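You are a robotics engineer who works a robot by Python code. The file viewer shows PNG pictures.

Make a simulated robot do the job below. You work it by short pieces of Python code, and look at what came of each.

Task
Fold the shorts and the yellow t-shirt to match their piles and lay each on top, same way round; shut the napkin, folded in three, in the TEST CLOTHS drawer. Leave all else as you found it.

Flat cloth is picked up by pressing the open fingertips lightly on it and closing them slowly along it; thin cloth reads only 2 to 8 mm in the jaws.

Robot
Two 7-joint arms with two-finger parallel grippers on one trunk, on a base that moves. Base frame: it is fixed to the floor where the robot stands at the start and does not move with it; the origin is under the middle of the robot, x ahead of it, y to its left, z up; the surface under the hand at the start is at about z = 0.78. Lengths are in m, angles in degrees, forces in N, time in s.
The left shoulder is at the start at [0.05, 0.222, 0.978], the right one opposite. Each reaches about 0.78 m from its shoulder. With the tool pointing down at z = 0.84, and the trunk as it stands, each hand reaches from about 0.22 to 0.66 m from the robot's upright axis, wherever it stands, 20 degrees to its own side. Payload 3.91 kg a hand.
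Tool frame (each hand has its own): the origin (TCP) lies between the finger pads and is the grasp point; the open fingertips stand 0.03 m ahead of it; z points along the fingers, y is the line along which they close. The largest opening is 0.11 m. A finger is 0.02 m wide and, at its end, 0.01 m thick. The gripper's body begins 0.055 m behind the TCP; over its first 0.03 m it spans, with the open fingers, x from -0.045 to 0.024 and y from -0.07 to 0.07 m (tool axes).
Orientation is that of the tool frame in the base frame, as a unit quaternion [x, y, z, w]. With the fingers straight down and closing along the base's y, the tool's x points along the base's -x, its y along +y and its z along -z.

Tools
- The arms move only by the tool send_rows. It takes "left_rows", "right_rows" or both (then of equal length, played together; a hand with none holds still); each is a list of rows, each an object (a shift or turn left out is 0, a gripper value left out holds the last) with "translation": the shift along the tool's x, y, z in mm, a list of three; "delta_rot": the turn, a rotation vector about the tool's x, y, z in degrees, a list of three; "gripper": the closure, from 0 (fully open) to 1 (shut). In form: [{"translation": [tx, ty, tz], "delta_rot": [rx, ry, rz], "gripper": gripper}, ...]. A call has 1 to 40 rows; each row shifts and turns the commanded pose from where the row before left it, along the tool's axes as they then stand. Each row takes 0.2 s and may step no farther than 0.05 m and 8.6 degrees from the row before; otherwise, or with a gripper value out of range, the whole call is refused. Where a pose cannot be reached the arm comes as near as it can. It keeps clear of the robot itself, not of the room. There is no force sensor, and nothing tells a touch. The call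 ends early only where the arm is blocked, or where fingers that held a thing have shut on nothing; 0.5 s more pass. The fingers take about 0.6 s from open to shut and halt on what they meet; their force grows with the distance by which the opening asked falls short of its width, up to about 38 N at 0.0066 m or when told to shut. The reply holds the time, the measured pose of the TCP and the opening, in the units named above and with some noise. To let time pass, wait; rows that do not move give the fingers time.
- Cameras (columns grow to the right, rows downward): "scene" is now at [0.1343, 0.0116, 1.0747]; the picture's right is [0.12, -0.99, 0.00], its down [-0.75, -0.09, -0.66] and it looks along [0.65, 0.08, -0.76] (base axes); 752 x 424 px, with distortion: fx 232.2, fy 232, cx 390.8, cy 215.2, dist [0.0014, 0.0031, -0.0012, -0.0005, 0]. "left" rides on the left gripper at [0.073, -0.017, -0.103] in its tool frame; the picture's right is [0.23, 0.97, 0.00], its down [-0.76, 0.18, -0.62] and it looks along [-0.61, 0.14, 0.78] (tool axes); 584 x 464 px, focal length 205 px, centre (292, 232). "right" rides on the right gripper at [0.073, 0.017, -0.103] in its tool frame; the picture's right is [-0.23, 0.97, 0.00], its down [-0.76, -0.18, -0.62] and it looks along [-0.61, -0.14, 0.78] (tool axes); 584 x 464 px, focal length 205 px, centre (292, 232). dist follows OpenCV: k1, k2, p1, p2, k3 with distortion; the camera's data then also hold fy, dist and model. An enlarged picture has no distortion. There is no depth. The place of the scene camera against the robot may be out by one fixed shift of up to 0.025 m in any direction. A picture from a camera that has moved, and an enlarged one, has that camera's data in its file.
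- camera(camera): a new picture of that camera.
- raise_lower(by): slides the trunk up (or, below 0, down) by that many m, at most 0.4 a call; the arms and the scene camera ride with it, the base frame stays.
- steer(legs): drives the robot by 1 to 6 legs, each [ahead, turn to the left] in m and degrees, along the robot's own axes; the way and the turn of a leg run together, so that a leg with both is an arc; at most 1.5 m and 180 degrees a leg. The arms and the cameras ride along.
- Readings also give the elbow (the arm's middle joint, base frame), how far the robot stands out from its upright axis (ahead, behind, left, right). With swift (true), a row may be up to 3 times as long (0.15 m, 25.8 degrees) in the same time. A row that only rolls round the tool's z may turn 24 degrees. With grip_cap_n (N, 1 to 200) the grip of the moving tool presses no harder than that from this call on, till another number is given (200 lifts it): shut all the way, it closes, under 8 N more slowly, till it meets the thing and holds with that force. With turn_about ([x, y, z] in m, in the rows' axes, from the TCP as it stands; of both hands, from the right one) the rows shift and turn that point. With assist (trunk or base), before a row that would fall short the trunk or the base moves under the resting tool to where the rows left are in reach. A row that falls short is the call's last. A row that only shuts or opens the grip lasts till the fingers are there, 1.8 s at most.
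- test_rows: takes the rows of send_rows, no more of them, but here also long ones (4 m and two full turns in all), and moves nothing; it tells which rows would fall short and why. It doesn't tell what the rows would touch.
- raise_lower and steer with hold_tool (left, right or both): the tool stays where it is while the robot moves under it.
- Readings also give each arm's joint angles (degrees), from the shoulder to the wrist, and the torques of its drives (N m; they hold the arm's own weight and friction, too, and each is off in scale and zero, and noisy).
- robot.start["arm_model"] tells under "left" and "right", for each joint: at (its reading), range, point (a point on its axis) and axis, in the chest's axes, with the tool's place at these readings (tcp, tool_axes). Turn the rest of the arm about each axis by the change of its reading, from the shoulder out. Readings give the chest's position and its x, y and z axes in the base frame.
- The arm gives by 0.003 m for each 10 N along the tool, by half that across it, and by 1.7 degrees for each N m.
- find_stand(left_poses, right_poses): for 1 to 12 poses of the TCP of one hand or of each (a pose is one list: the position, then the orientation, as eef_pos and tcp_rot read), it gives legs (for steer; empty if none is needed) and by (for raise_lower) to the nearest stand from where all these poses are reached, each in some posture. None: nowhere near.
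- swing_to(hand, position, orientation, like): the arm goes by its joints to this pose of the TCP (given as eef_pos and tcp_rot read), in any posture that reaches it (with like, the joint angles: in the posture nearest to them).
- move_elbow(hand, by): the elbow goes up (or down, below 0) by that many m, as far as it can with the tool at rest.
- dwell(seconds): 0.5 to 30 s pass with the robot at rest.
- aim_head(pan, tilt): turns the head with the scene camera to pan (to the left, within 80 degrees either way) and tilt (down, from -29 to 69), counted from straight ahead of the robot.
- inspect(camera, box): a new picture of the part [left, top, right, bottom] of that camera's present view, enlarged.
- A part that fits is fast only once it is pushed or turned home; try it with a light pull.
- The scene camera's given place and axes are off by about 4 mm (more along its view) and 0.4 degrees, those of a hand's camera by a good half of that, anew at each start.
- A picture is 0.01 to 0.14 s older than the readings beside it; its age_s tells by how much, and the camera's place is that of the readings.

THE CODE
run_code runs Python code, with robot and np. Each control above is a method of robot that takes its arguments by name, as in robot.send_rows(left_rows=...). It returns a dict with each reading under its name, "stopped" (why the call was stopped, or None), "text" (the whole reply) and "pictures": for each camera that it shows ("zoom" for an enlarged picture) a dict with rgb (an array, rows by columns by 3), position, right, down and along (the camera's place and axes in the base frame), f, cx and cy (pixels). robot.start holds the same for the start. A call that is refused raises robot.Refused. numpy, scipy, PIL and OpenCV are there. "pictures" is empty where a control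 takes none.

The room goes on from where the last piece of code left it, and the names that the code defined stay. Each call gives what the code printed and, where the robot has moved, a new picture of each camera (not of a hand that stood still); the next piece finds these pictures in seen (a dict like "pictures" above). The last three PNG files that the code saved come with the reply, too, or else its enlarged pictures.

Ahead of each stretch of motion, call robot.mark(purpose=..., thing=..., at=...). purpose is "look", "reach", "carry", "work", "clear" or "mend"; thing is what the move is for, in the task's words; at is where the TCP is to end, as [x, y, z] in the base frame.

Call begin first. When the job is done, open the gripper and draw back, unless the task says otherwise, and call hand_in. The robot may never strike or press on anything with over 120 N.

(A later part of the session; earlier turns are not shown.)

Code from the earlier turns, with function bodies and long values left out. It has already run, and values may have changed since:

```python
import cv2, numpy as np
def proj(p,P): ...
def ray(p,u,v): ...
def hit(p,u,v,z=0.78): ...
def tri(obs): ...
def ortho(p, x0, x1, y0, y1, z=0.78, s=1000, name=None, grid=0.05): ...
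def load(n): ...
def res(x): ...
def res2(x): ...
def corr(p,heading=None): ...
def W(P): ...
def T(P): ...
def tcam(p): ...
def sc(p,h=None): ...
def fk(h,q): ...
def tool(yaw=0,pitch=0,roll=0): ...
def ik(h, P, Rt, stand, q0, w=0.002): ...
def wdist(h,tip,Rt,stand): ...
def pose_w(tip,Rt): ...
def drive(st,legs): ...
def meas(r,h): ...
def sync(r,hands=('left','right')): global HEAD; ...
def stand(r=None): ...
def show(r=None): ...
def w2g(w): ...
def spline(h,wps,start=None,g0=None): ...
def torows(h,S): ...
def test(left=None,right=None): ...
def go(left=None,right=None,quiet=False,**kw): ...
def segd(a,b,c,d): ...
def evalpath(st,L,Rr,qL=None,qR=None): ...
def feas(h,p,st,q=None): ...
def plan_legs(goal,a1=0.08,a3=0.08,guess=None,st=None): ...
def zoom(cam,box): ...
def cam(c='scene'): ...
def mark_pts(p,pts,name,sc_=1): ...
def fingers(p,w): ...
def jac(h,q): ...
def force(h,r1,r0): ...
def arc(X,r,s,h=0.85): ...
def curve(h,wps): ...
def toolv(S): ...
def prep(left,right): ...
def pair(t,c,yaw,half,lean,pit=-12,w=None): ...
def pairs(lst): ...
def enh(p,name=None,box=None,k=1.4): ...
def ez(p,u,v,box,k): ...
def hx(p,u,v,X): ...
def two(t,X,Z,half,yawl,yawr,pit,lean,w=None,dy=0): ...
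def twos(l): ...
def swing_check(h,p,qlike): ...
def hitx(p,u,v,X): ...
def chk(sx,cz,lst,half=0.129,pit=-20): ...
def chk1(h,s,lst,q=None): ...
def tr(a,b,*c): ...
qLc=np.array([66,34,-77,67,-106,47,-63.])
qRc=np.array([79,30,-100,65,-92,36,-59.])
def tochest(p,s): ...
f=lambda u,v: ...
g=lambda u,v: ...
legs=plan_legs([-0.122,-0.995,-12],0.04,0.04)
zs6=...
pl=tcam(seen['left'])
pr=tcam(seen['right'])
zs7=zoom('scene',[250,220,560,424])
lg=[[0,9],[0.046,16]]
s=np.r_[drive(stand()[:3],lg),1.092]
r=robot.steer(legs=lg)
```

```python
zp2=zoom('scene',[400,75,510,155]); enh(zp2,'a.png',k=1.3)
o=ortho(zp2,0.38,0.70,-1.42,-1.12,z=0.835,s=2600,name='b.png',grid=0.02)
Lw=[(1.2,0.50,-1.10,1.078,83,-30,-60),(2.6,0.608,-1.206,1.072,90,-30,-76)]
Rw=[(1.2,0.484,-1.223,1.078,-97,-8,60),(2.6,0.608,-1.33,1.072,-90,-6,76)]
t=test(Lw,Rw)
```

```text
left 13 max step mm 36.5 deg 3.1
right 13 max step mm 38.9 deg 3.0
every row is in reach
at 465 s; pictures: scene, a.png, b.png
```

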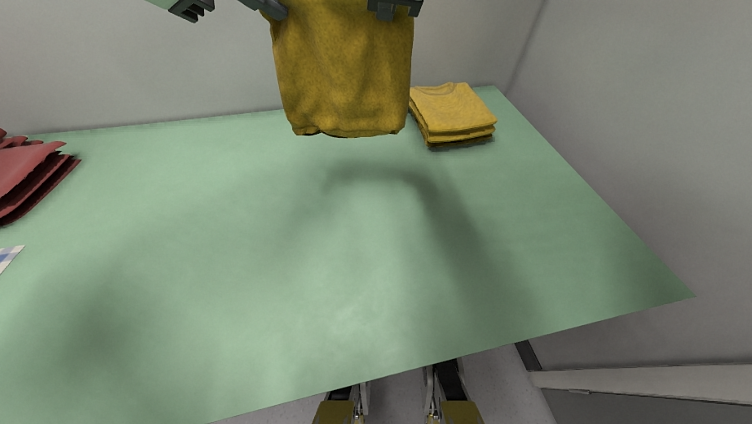

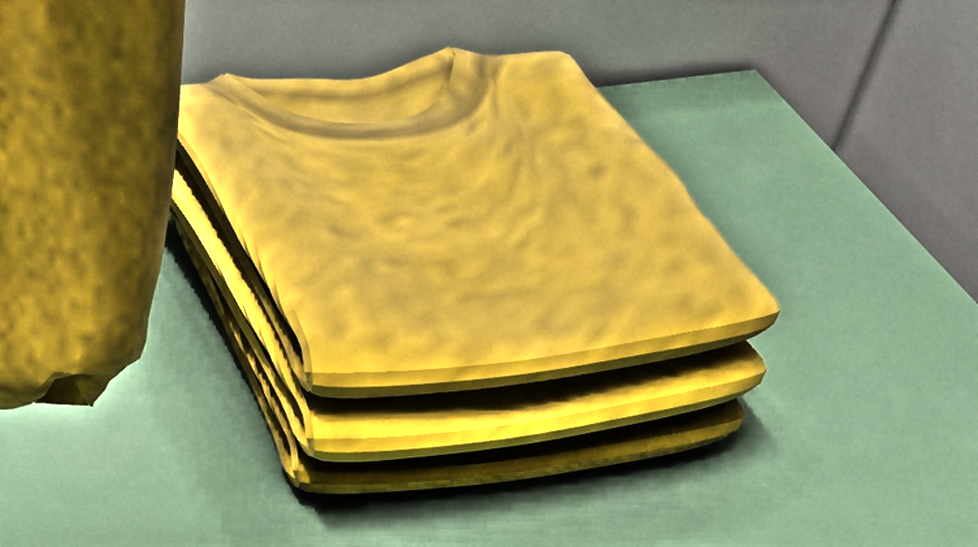

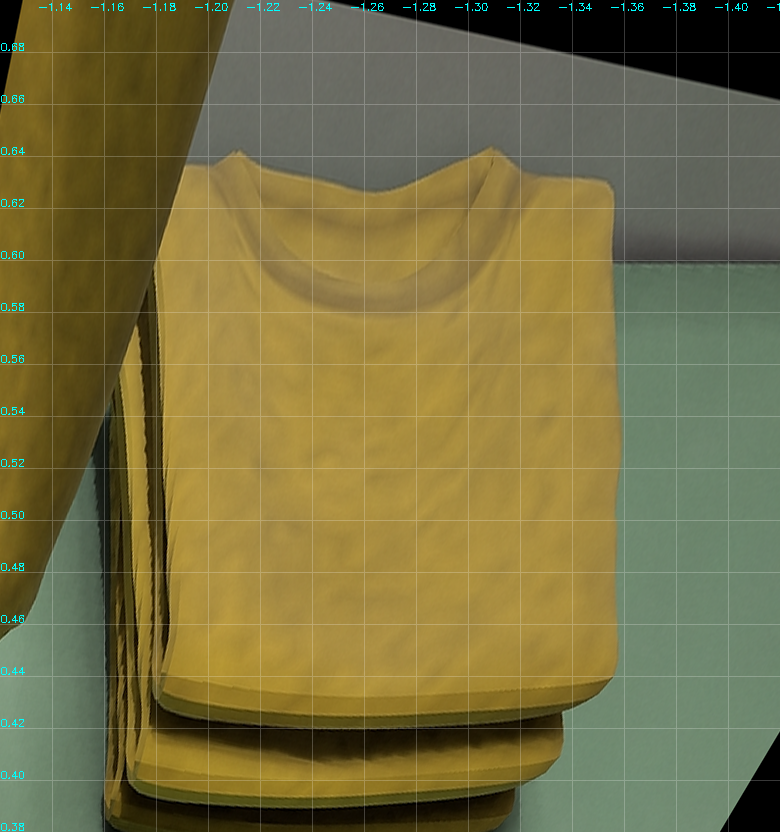

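```python
Lw=[(1.2,0.50,-1.10,1.078,83,-30,-60),(2.6,0.608,-1.207,1.066,90,-30,-76)]
Rw=[(1.2,0.484,-1.223,1.078,-97,-8,60),(2.6,0.608,-1.331,1.066,-90,-6,76)]
t=test(Lw,Rw)
if 'every row' in t['text'] and 'short' not in t['text']:
    robot.mark(purpose='carry',thing='yellow t-shirt',at=W([0.43,-1.192,0.875]).tolist())
    r=go(Lw,Rw)
    zl6=zoom('left',[250,20,520,270]); enh(zl6,'a.png',k=1.6)
    zr6=zoom('right',[60,20,330,270]); enh(zr6,'b.png',k=1.6)
    zs6=zoom('scene',[380,0,530,160]); enh(zs6,'c.png',k=1.4)
```

```text
left 13 max step mm 36.5 deg 3.1
right 13 max step mm 38.9 deg 3.0
every row is in reach
t 468.0 stopped None stand [ -0.134  -0.983 -12.55    1.091]
  left [0.6078, -1.2069, 1.0653, 90.5069, -30.4585, -75.5796] w 0.0073 elbow [ 0.244 -0.872  1.098] q [91.1, -2.5, -86.6, 40.7, -149.4, 29.0, -23.0] tau [18.07, 0.1, 4.34, 0.15, -0.38, -0.56, 0.04]
  right [0.6079, -1.3306, 1.0653, -90.0427, -6.1104, 75.9184] w 0.0073 elbow [ 0.108 -1.378  1.136] q [100.7, 25.9, -109.3, 49.2, -88.1, 9.8, -73.2] tau [18.88, -0.9, 5.04, -1.5, -0.08, -1.1, 0.03]
at 469 s; pictures: scene, right, left, a.png, b.png, c.png
```

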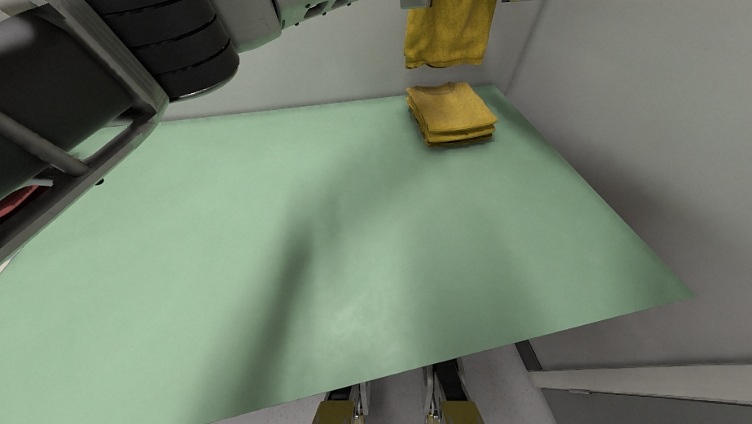

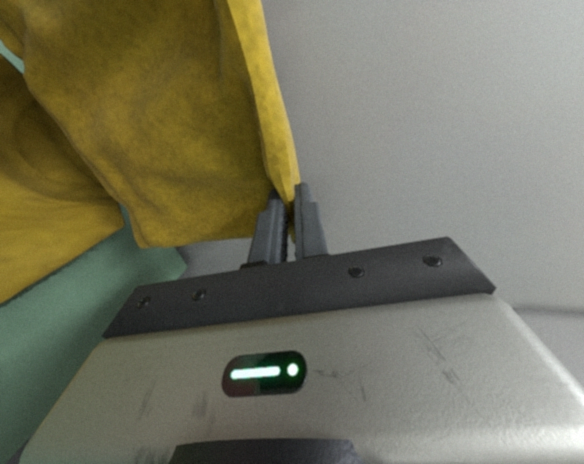

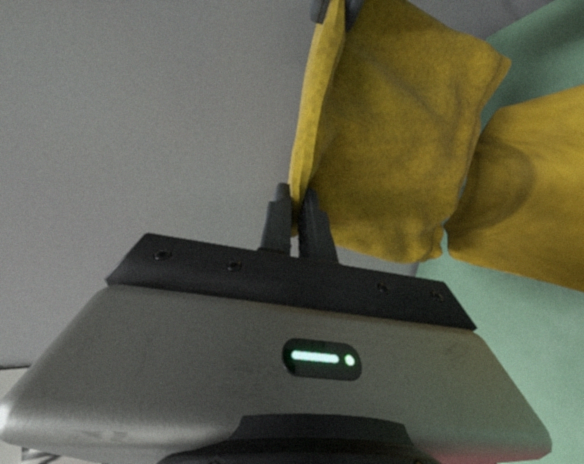

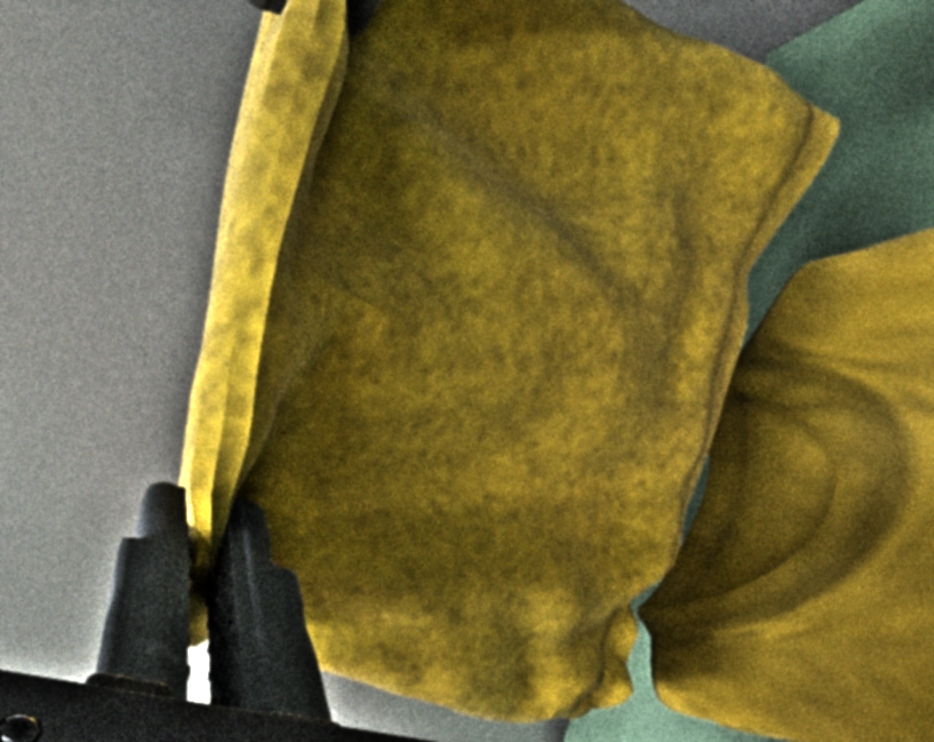

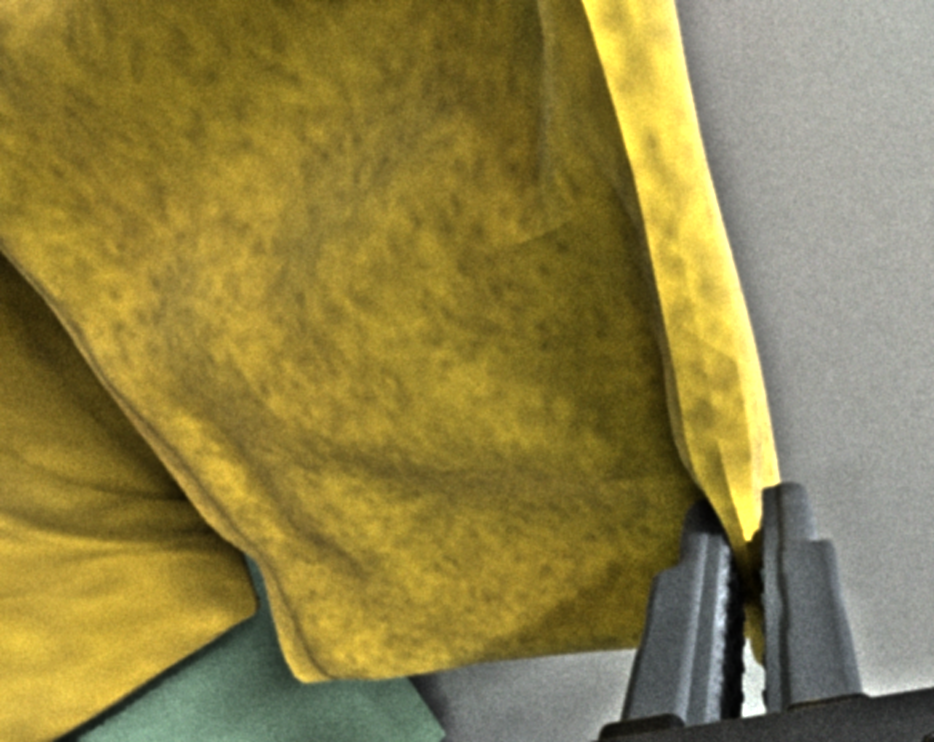

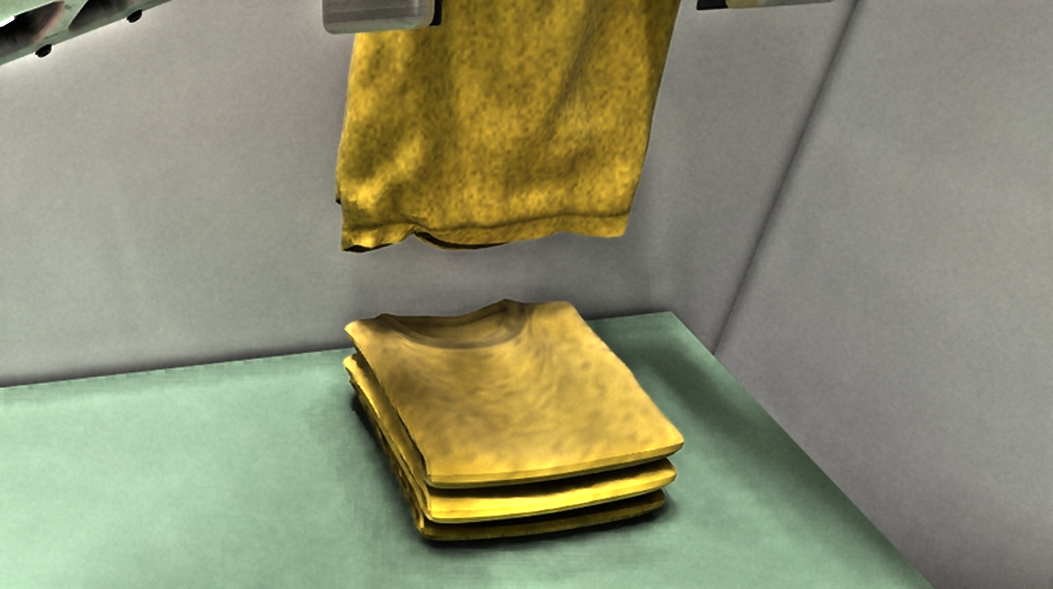

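```python
print('hem L',tr((zs6,343/1.4,249/1.4),(zl6,630/1.6,695/1.6)))
print('hem R',tr((zs6,625/1.4,235/1.4),(zl6,838/1.6,121/1.6),(zr6,300/1.6,682/1.6)))
print('pile far R',tr((zs6,570/1.4,303/1.4),(zl6,805/1.6,265/1.6),(zr6,255/1.6,608/1.6)))
print('pile far L',tr((zs6,346/1.4,327/1.4),(zl6,658/1.6,692/1.6)))
```

```text
hem L ([0.6072, -1.1753, 0.8936], [[8.1, 3.7], [-12.2, 10.0]])
hem R ([0.591, -1.3623, 0.896], [[-1.6, -0.5], [5.1, 0.7], [4.3, 1.9]])
pile far R ([0.622, -1.3509, 0.8382], [[-2.0, -1.0], [-1.1, 2.9], [0.9, 5.5]])
pile far L ([0.6295, -1.1803, 0.8331], [[1.5, 0.6], [-2.2, 1.7]])
at 469 s; pictures: none, as the robot has not moved
```

```python
Lw=[(0.8,0.627,-1.207,1.022,90,-32,-80),(1.3,0.618,-1.207,0.998,90,-32,-79),(2.0,0.580,-1.207,0.968,90,-31,-74),(2.8,0.538,-1.207,0.933,90,-30,-68)]
Rw=[(0.8,0.627,-1.331,1.022,-90,-5,80),(1.3,0.618,-1.331,0.998,-90,-5,79),(2.0,0.580,-1.331,0.968,-90,-5,74),(2.8,0.538,-1.331,0.933,-90,-5,68)]
t=test(Lw,Rw)
if 'every row' in t['text'] and 'short' not in t['text']:
    r=go(Lw,Rw)
    zl6=zoom('left',[230,0,560,262]); enh(zl6,'a.png',k=1.6)
    zr6=zoom('right',[40,0,370,262]); enh(zr6,'b.png',k=1.6)
    zs6=zoom('scene',[380,30,530,160]); enh(zs6,'c.png',k=1.4)
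```

```text
left 14 max step mm 16.0 deg 1.9
right 14 max step mm 15.8 deg 1.8
left hand would fall short: row 7 (row 7: joint 5 at its end (1 is at the shoulder); short by 0.013 m and 1.0 degrees; another posture of the arm reaches the last pose; with assist the robot looks for a place from which the rows are in reach)
at 469 s; pictures: scene
```

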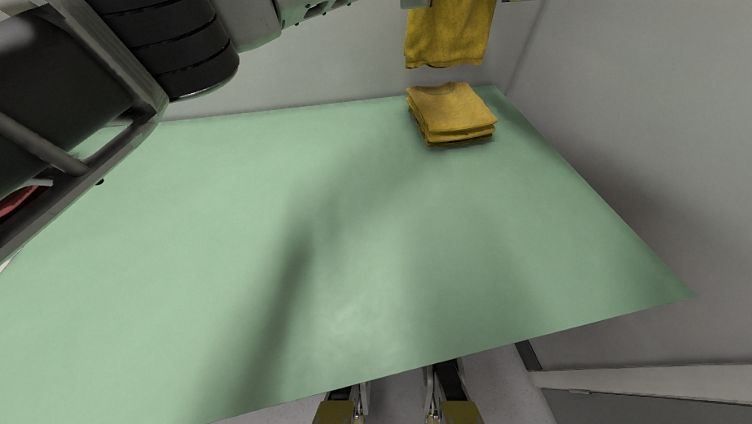

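```python
def dr(le,pi):
    P=[(0.8,0.625,1.022),(1.3,0.616,0.998),(2.0,0.580,0.968),(2.8,0.538,0.933),(3.6,0.493,0.89),(4.4,0.456,0.858)]
    return [(t,x,-1.207,z,90,p,-a) for (t,x,z),a,p in zip(P,le,pi)],[(t,x,-1.331,z,-90,-5,a) for (t,x,z),a in zip(P,le)]
for le,pi in (([74,70,64,59,55,52],[-33,-34,-34,-34,-34,-34]),([74,70,64,59,55,52],[-35,-38,-38,-38,-38,-38])):
    Lw,Rw=dr(le,pi); t=test(Lw,Rw)
```

```text
left 22 max step mm 15.8 deg 1.9
right 22 max step mm 15.7 deg 1.8
every row is in reach
left 22 max step mm 15.8 deg 2.2
right 22 max step mm 15.7 deg 1.8
every row is in reach
at 469 s; pictures: scene
```

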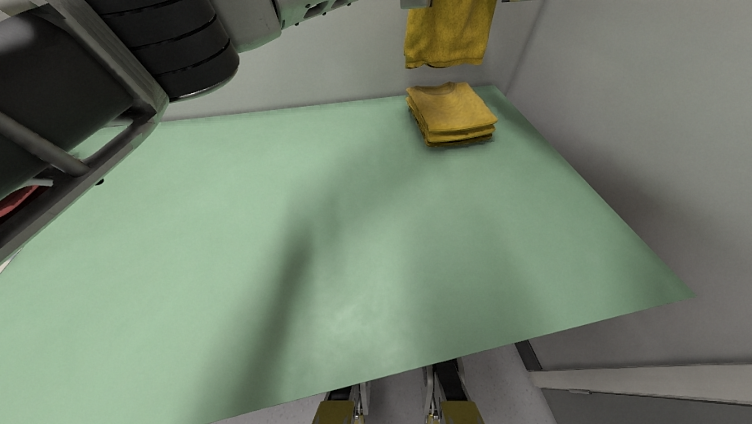

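```python
Lw,Rw=dr([74,70,64,59,55,52],[-33,-34,-34,-34,-34,-34])
t=test(Lw[:4],Rw[:4])
if 'every row' in t['text'] and 'short' not in t['text']:
    r=go(Lw[:4],Rw[:4])
    zl6=zoom('left',[230,0,560,262]); enh(zl6,'a.png',k=1.6)
    zr6=zoom('right',[40,0,370,262]); enh(zr6,'b.png',k=1.6)
    zs6=zoom('scene',[380,30,530,160]); enh(zs6,'c.png',k=1.4)
```

```text
left 14 max step mm 16.1 deg 1.9
right 14 max step mm 15.9 deg 1.8
every row is in reach
t 472.0 stopped None stand [ -0.134  -0.983 -12.55    1.092]
  left [0.5382, -1.207, 0.9335, 90.0733, -34.0926, -59.177] w 0.0073 elbow [ 0.25  -0.827  1.042] q [80.0, 6.1, -86.1, 60.8, -148.1, 35.8, -16.4] tau [16.23, -1.74, 5.68, 0.89, -0.35, -0.46, 0.18]
  right [0.5372, -1.3312, 0.9333, -89.6532, -4.6676, 59.022] w 0.0073 elbow [ 0.08  -1.416  1.127] q [99.8, 34.7, -117.7, 69.1, -110.1, 17.3, -46.2] tau [16.78, -1.06, 5.71, -1.71, -0.11, -0.71, -0.05]
at 472 s; pictures: scene, right, left, a.png, b.png, c.png
```

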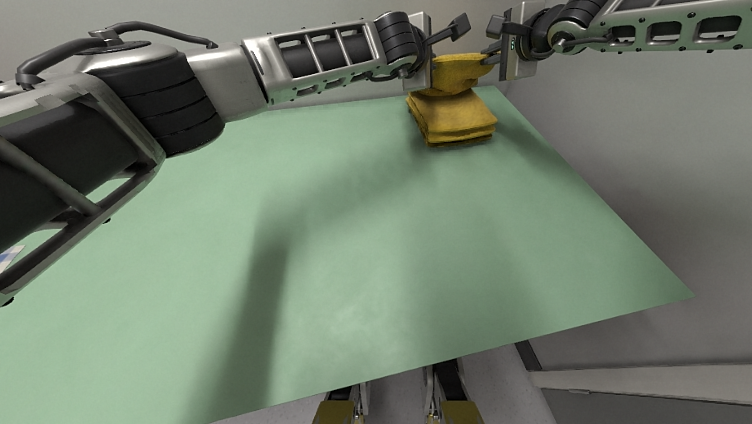

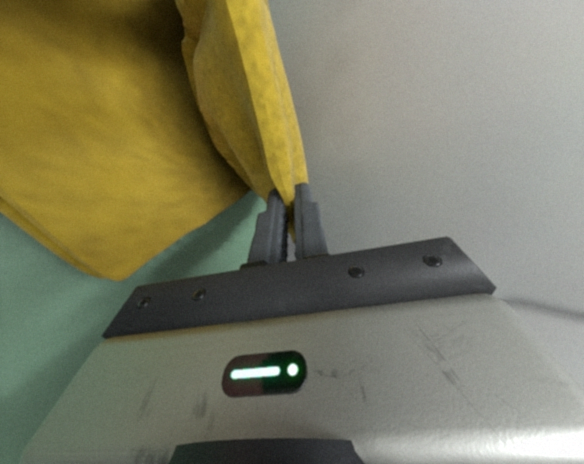

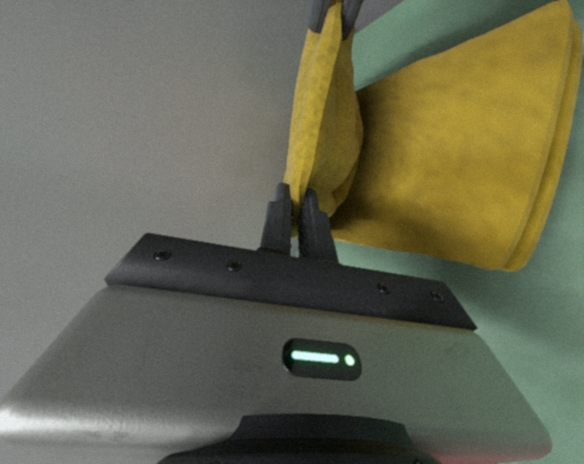

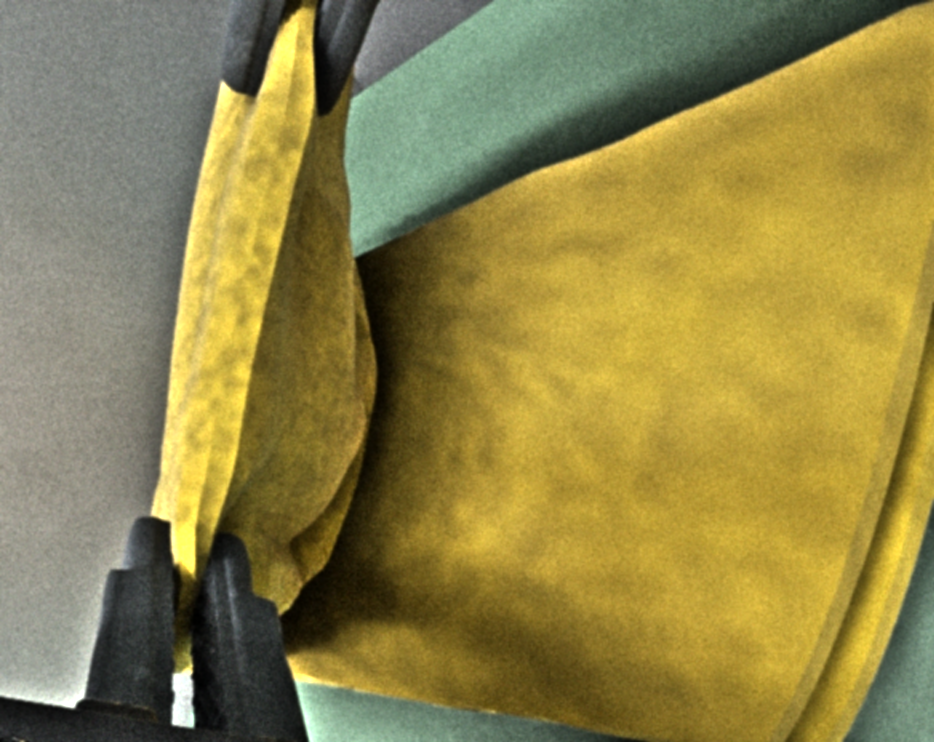

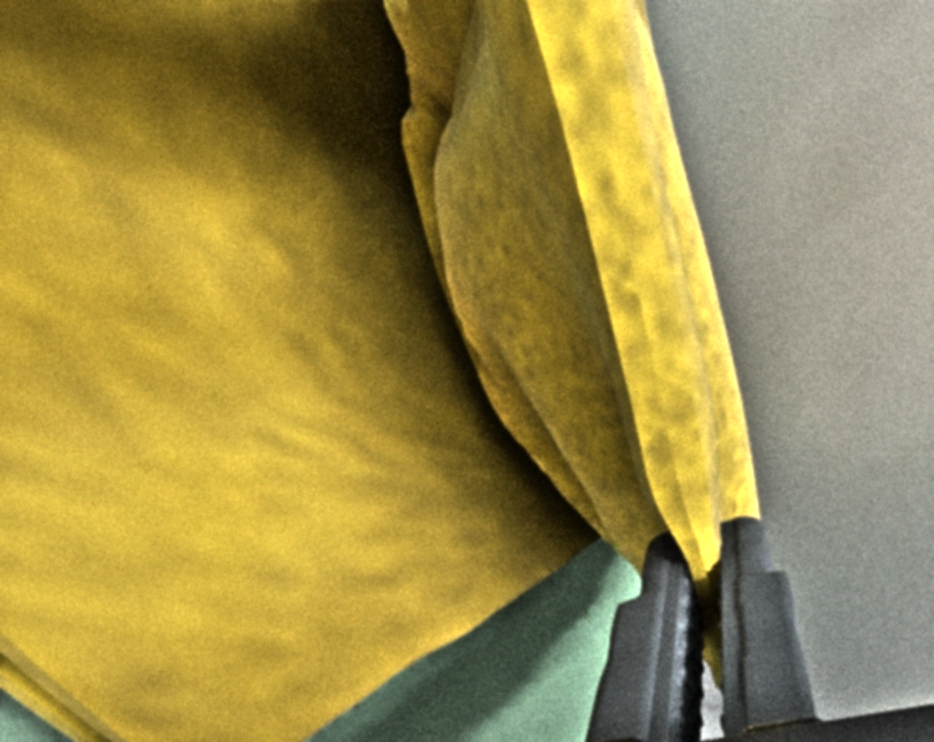

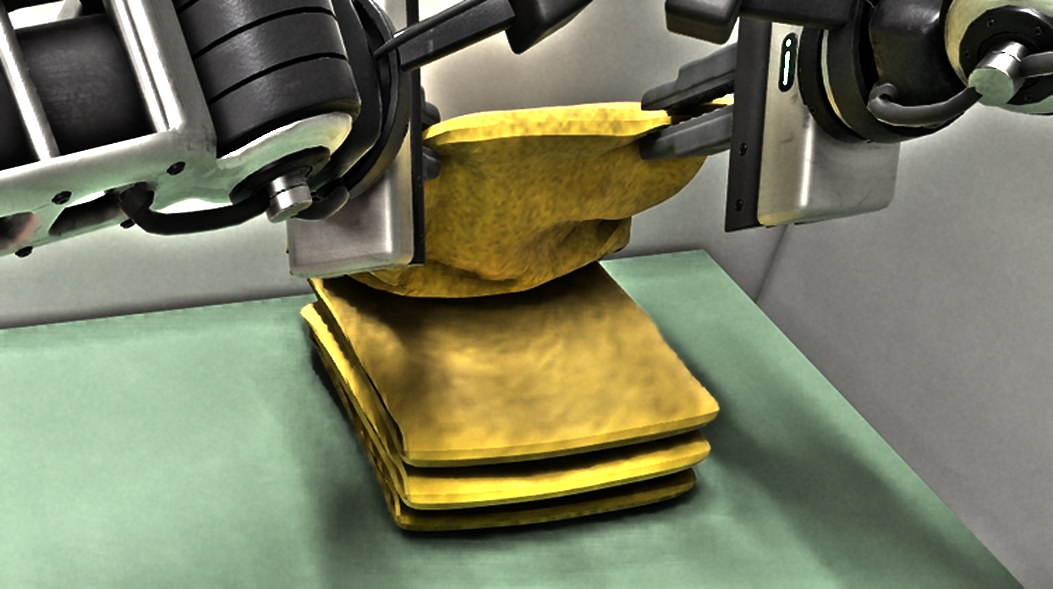

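```python
Lw=[(0.9,0.493,-1.207,0.892,90,-34,-55),(1.8,0.456,-1.207,0.862,90,-34,-52)]
Rw=[(0.9,0.493,-1.331,0.892,-90,-5,55),(1.8,0.456,-1.331,0.862,-90,-5,52)]
t=test(Lw,Rw)
if 'every row' in t['text'] and 'short' not in t['text']:
    r=go(Lw,Rw)
    zl6=zoom('left',[130,0,460,262]); enh(zl6,'a.png',k=1.6)
    zr6=zoom('right',[130,0,460,262]); enh(zr6,'b.png',k=1.6)
    zs6=zoom('scene',[380,30,530,160]); enh(zs6,'c.png',k=1.4)
```

```text
left 9 max step mm 15.3 deg 1.0
right 9 max step mm 15.2 deg 1.0
every row is in reach
t 474.2 stopped None stand [ -0.134  -0.983 -12.55    1.092]
  left [0.4566, -1.2069, 0.8629, 90.0004, -34.0405, -52.593] w 0.0075 elbow [ 0.242 -0.804  0.997] q [70.9, 10.0, -85.9, 77.6, -158.1, 45.9, -5.1] tau [13.43, -1.97, 5.33, 2.04, -0.05, -0.33, 0.17]
  right [0.4556, -1.3306, 0.8627, -90.2494, -5.2079, 52.1646] w 0.0073 elbow [ 0.035 -1.456  1.099] q [93.8, 46.9, -113.8, 88.0, -129.5, 24.9, -32.3] tau [14.61, -0.26, 5.94, -0.36, -0.17, -0.6, -0.05]
at 474 s; pictures: scene, right, left, a.png, b.png, c.png
```

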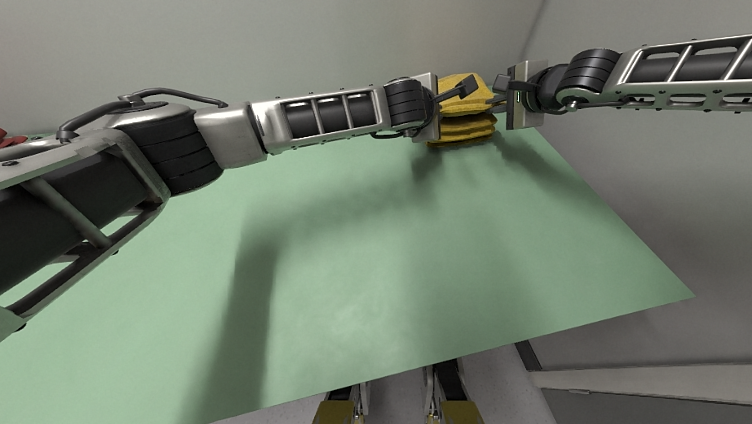

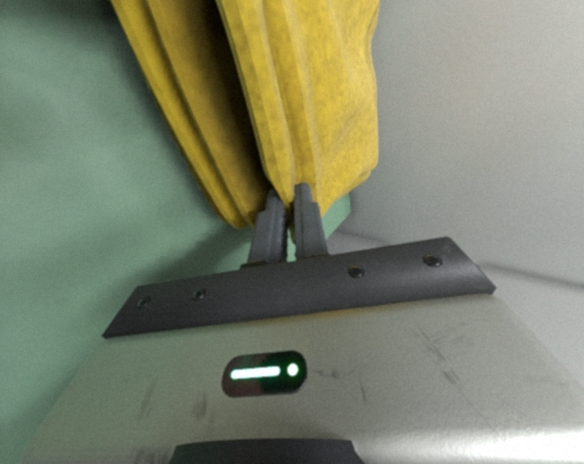

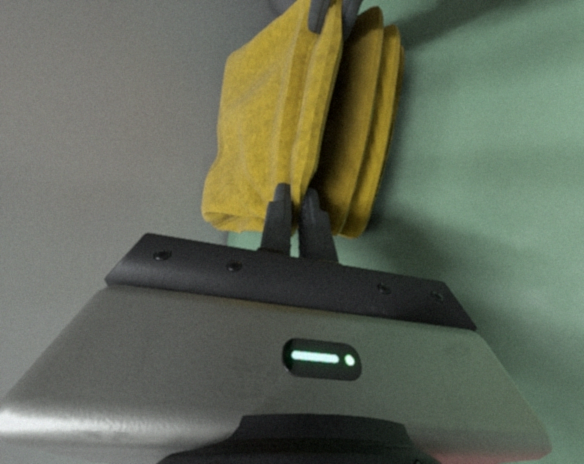

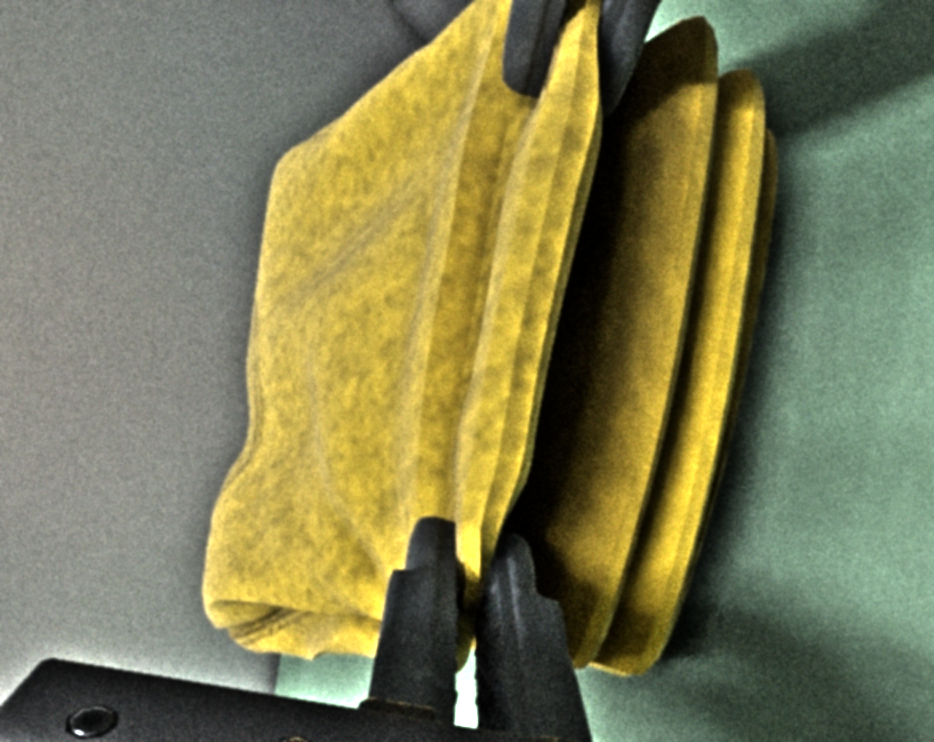

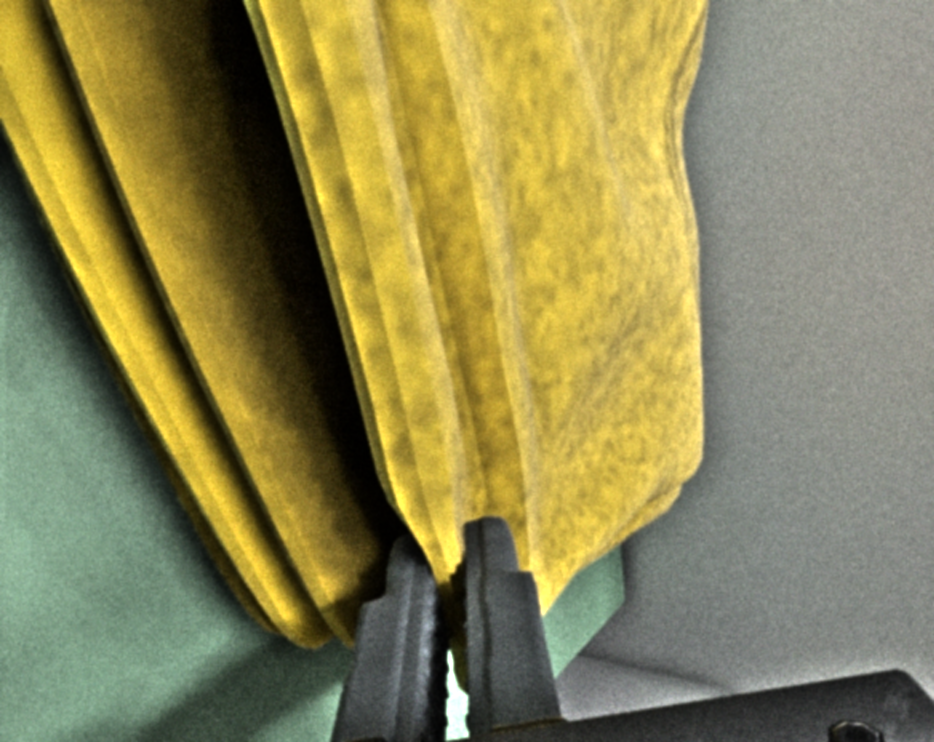

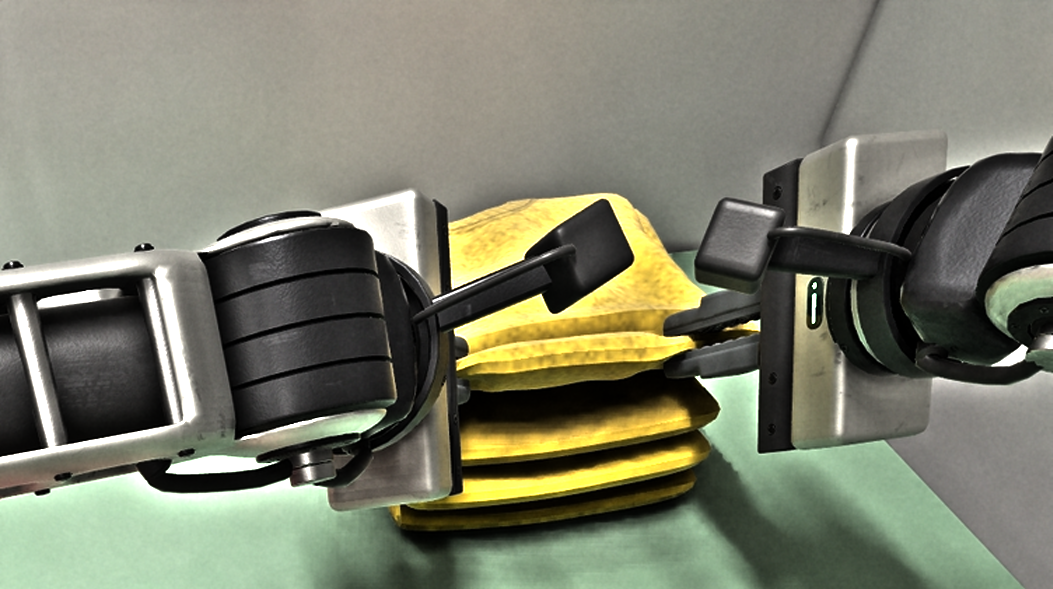

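```python
print('far R',tr((zs6,615/1.4,195/1.4),(zl6,280/1.6,160/1.6),(zr6,700/1.6,465/1.6)))
print('collar',tr((zs6,520/1.4,200/1.4),(zl6,250/1.6,420/1.6),(zr6,683/1.6,130/1.6)))
print('pile near R',tr((zs6,718/1.4,408/1.4),(zl6,702/1.6,18/1.6),(zr6,352/1.6,643/1.6)))
zz=zoom('scene',[425,60,505,125]); enh(zz,'c.png',k=1.4)
zl7=zoom('left',[185,170,285,250]); enh(zl7,'a.png',k=1.6)
zr7=zoom('right',[310,130,410,230]); enh(zr7,'b.png',k=1.6)
```

```text
far R ([0.5902, -1.3532, 0.8743], [[2.2, 2.8], [-4.3, 2.1], [-0.2, 0.1]])
collar ([0.5241, -1.251, 0.9006], [[-13.5, 16.9], [-7.6, -30.3], [13.8, -18.2]])
pile near R ([0.4298, -1.344, 0.8432], [[-3.2, 0.4], [3.0, -1.9], [2.5, 3.0]])
at 474 s; pictures: c.png, a.png, b.png
```

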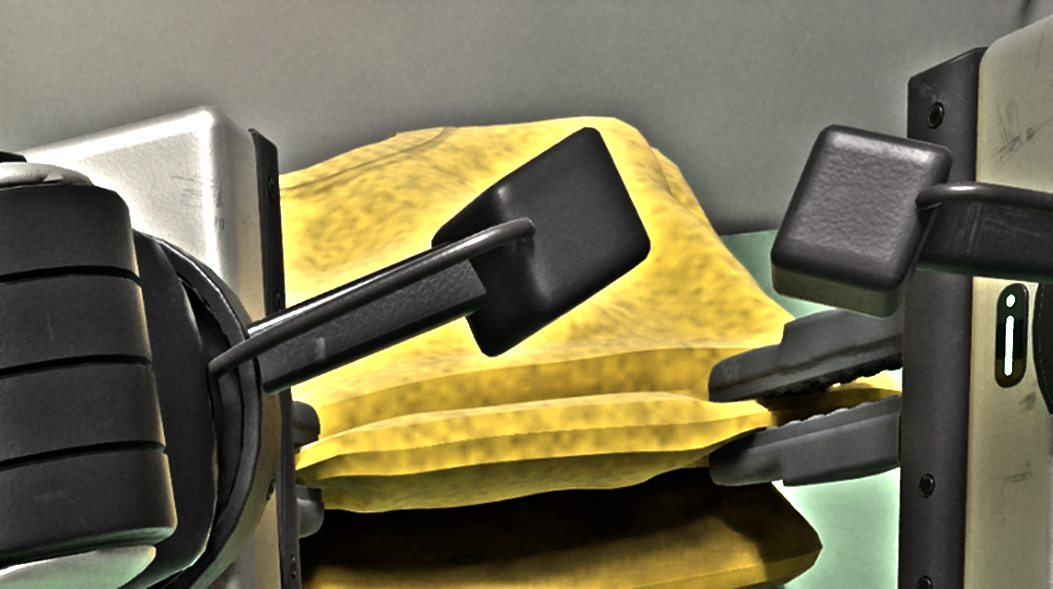

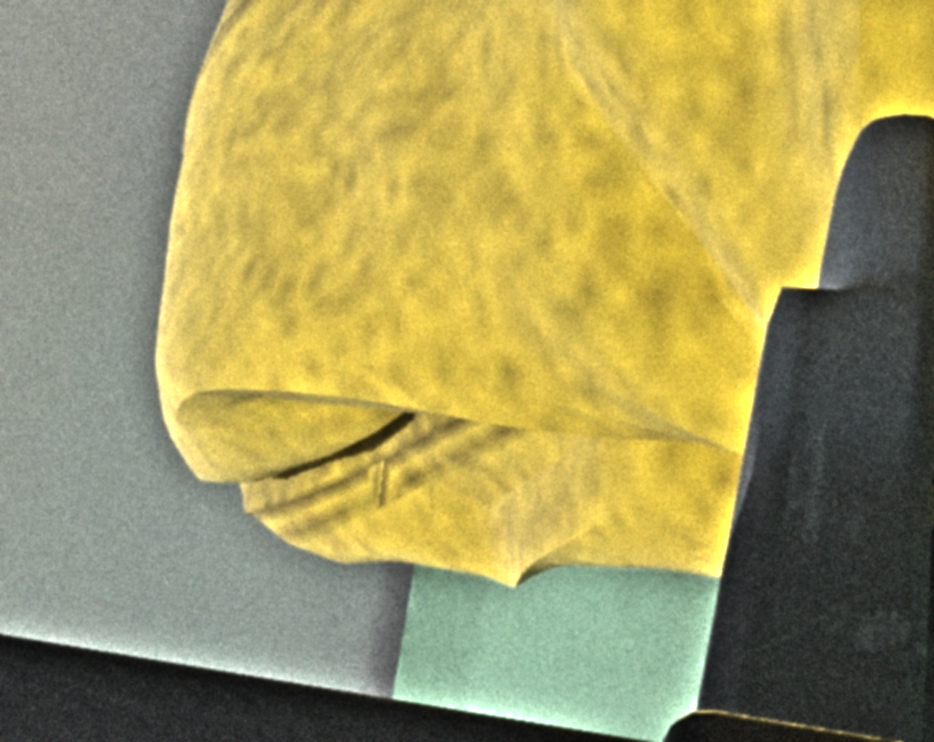

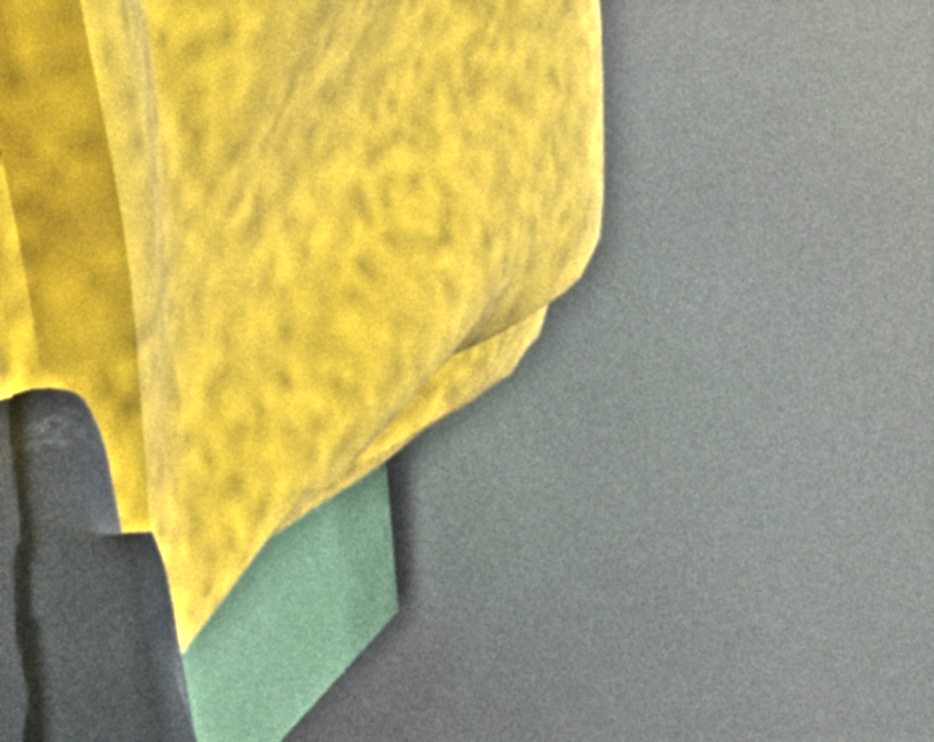

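```python
Lw=[(0.9,0.441,-1.207,0.861,90,-34,-52)]
Rw=[(0.9,0.441,-1.331,0.861,-90,-5,52)]
t=test(Lw,Rw)
if 'every row' in t['text'] and 'short' not in t['text']:
    r=go(Lw,Rw)
    zl6=zoom('left',[130,0,460,262]); enh(zl6,'a.png',k=1.6)
    zr6=zoom('right',[130,0,460,262]); enh(zr6,'b.png',k=1.6)
    zs6=zoom('scene',[380,30,530,160]); enh(zs6,'c.png',k=1.4)
```

```text
left 5 max step mm 3.9 deg 0.0
right 5 max step mm 3.9 deg 0.0
every row is in reach
t 475.6 stopped None stand [ -0.134  -0.983 -12.55    1.093]
  left [0.441, -1.207, 0.8617, 89.7909, -33.9048, -52.4442] w 0.0075 elbow [ 0.242 -0.801  0.997] q [70.9, 10.6, -87.2, 81.1, -159.9, 48.1, -2.0] tau [12.92, -1.68, 6.0, 1.62, 0.03, -0.42, 0.13]
  right [0.4405, -1.3311, 0.8606, -90.2535, -5.2017, 52.0932] w 0.0073 elbow [ 0.024 -1.464  1.099] q [94.0, 49.4, -114.3, 91.9, -133.4, 25.6, -29.0] tau [13.44, 0.14, 6.46, 0.2, -0.32, -0.34, 0.02]
at 476 s; pictures: scene, right, left, a.png, b.png, c.png
```

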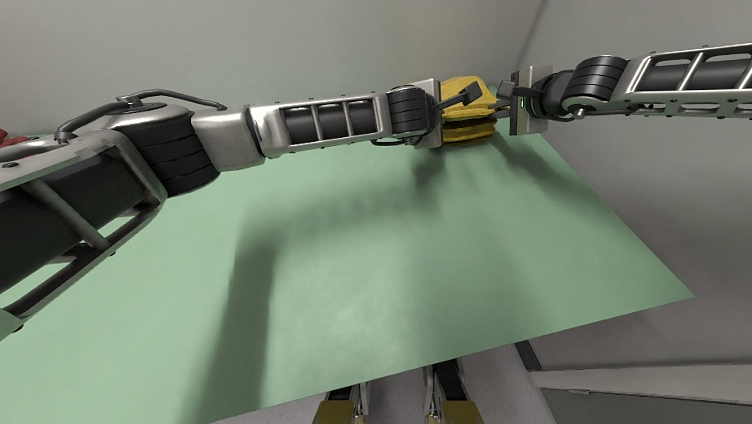

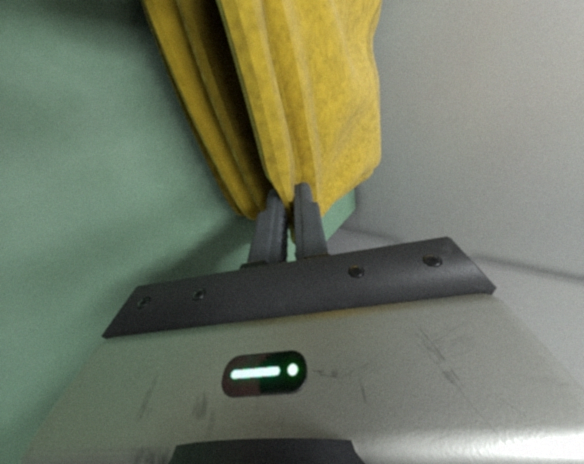

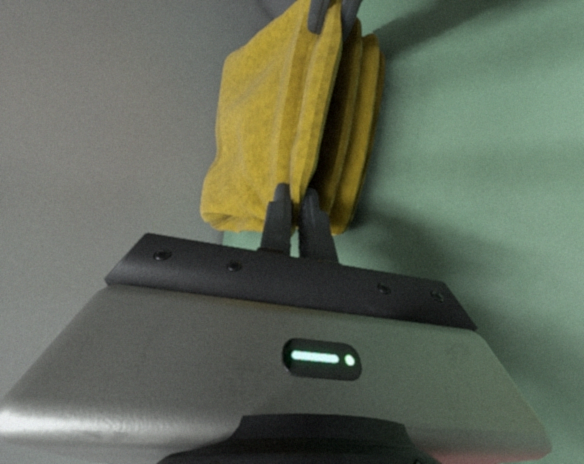

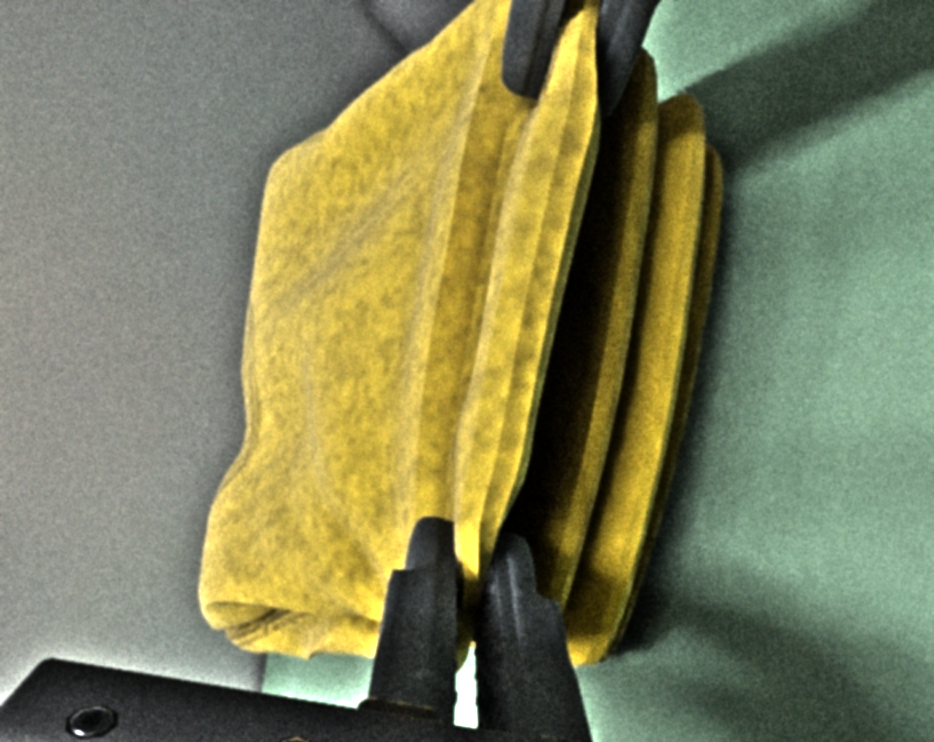

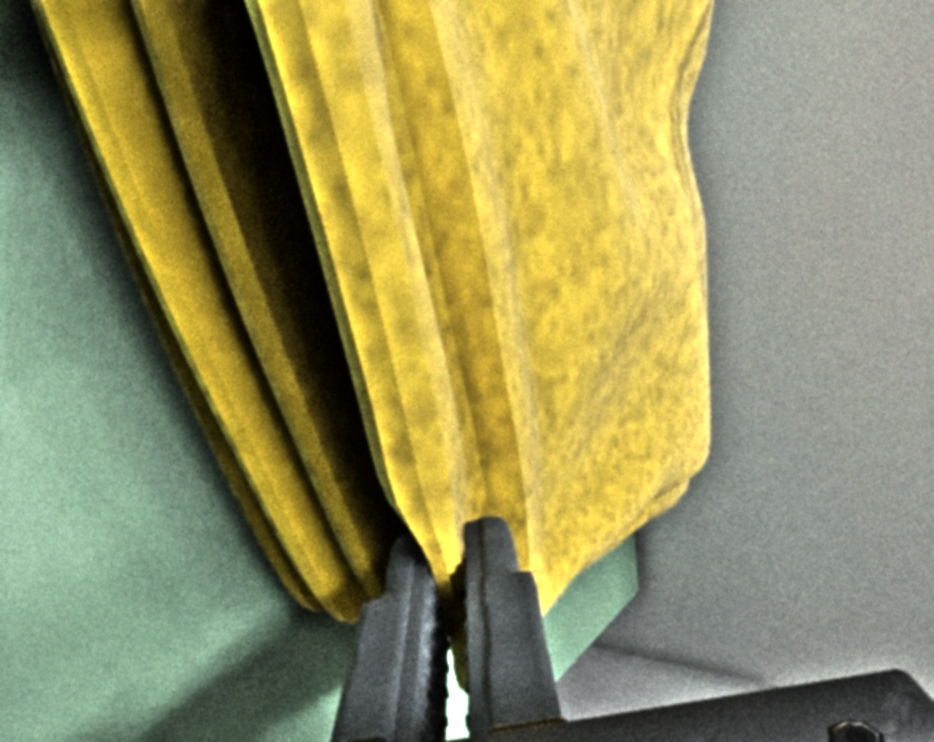

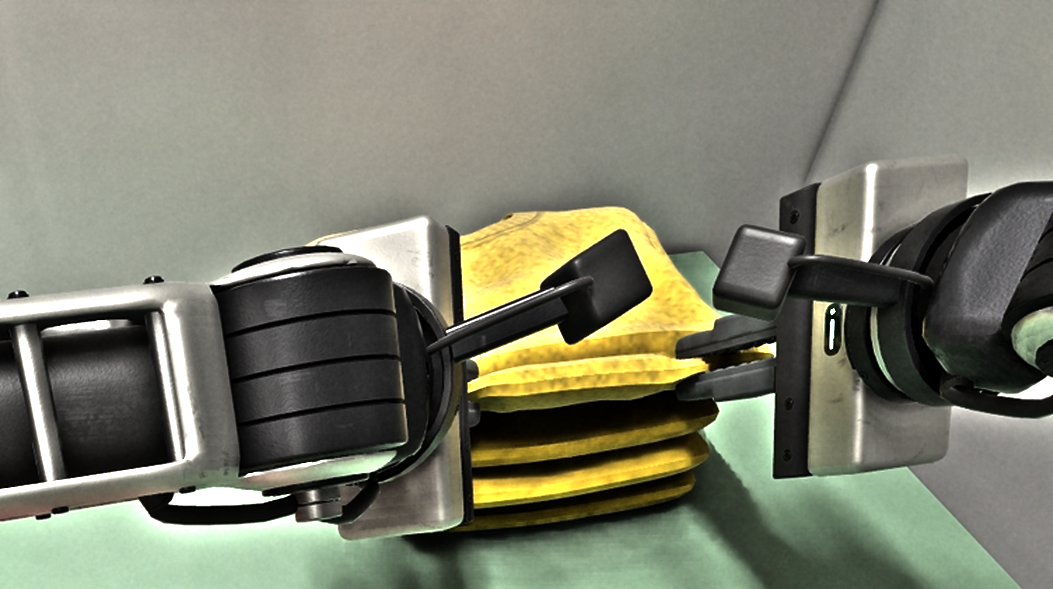

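```python
Lw=[(0.5,0.440,-1.205,0.867,90,-34,-52,0.028),(1.1,0.405,-1.165,0.872,90,-36,-50,0.03),(2.0,0.46,-1.08,0.885,90,-48,-40,0.03),(3.1,0.605,-1.095,0.865,90,-56,-30,0.03)]
t=test(Lw,None)
if 'every row' in t['text'] and 'short' not in t['text']:
    robot.mark(purpose='look',thing='yellow t-shirt',at=W([0.597,-1.07,0.88]).tolist())
    r=go(Lw,None)
    zl6=zoom('left',[170,20,450,242]); enh(zl6,'a.png',k=1.8)
    zs6=zoom('scene',[380,50,520,160]); enh(zs6,'c.png',k=1.4)
```

```text
left 16 max step mm 33.5 deg 4.0
left hand would fall short: row 15, 16 (row 15: the arm is stretched; short by 0.005 m and 0.0 degrees; no clear posture reaches the last pose from here; it does with the base 0.1 m ahead and 0.0 to the left; with assist the robot looks for a place from which the rows are in reach)
at 476 s; pictures: scene
```

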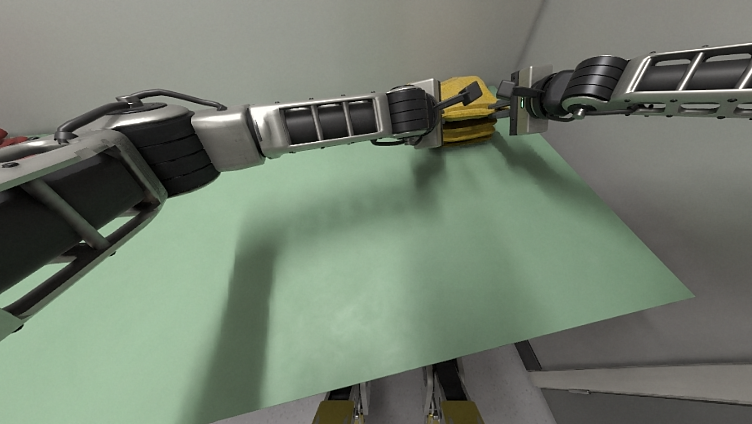

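```python
Lw=[(0.5,0.440,-1.205,0.867,90,-34,-52,0.028),(1.1,0.405,-1.165,0.872,90,-36,-50,0.03),(2.0,0.455,-1.08,0.885,90,-48,-40,0.03),(3.1,0.578,-1.095,0.865,90,-56,-32,0.03)]
t=test(Lw,None)
if 'every row' in t['text'] and 'short' not in t['text']:
    robot.mark(purpose='look',thing='yellow t-shirt',at=W([0.57,-1.07,0.88]).tolist())
    r=go(Lw,None)
    zl6=zoom('left',[170,20,450,242]); enh(zl6,'a.png',k=1.8)
    zs6=zoom('scene',[380,50,520,160]); enh(zs6,'c.png',k=1.4)
```

```text
left 16 max step mm 28.5 deg 4.1
every row is in reach
t 479.2 stopped None stand [ -0.134  -0.983 -12.45    1.091]
  left [0.5771, -1.0952, 0.8648, 90.1433, -56.2651, -31.9166] w 0.0286 elbow [ 0.247 -0.807  1.014] q [73.5, 9.6, -68.8, 24.2, -55.0, 47.2, -109.7] tau [17.99, -0.34, 3.15, 2.3, 0.68, -0.31, 0.11]
  right [0.4405, -1.331, 0.8606, -90.2535, -5.2017, 52.0932] w 0.0073 elbow [ 0.023 -1.463  1.099] q [94.4, 49.5, -114.5, 92.0, -132.9, 25.8, -29.3] tau [13.91, -0.43, 6.19, -0.26, -0.17, -0.52, -0.02]
at 479 s; pictures: scene, left, a.png, c.png
```

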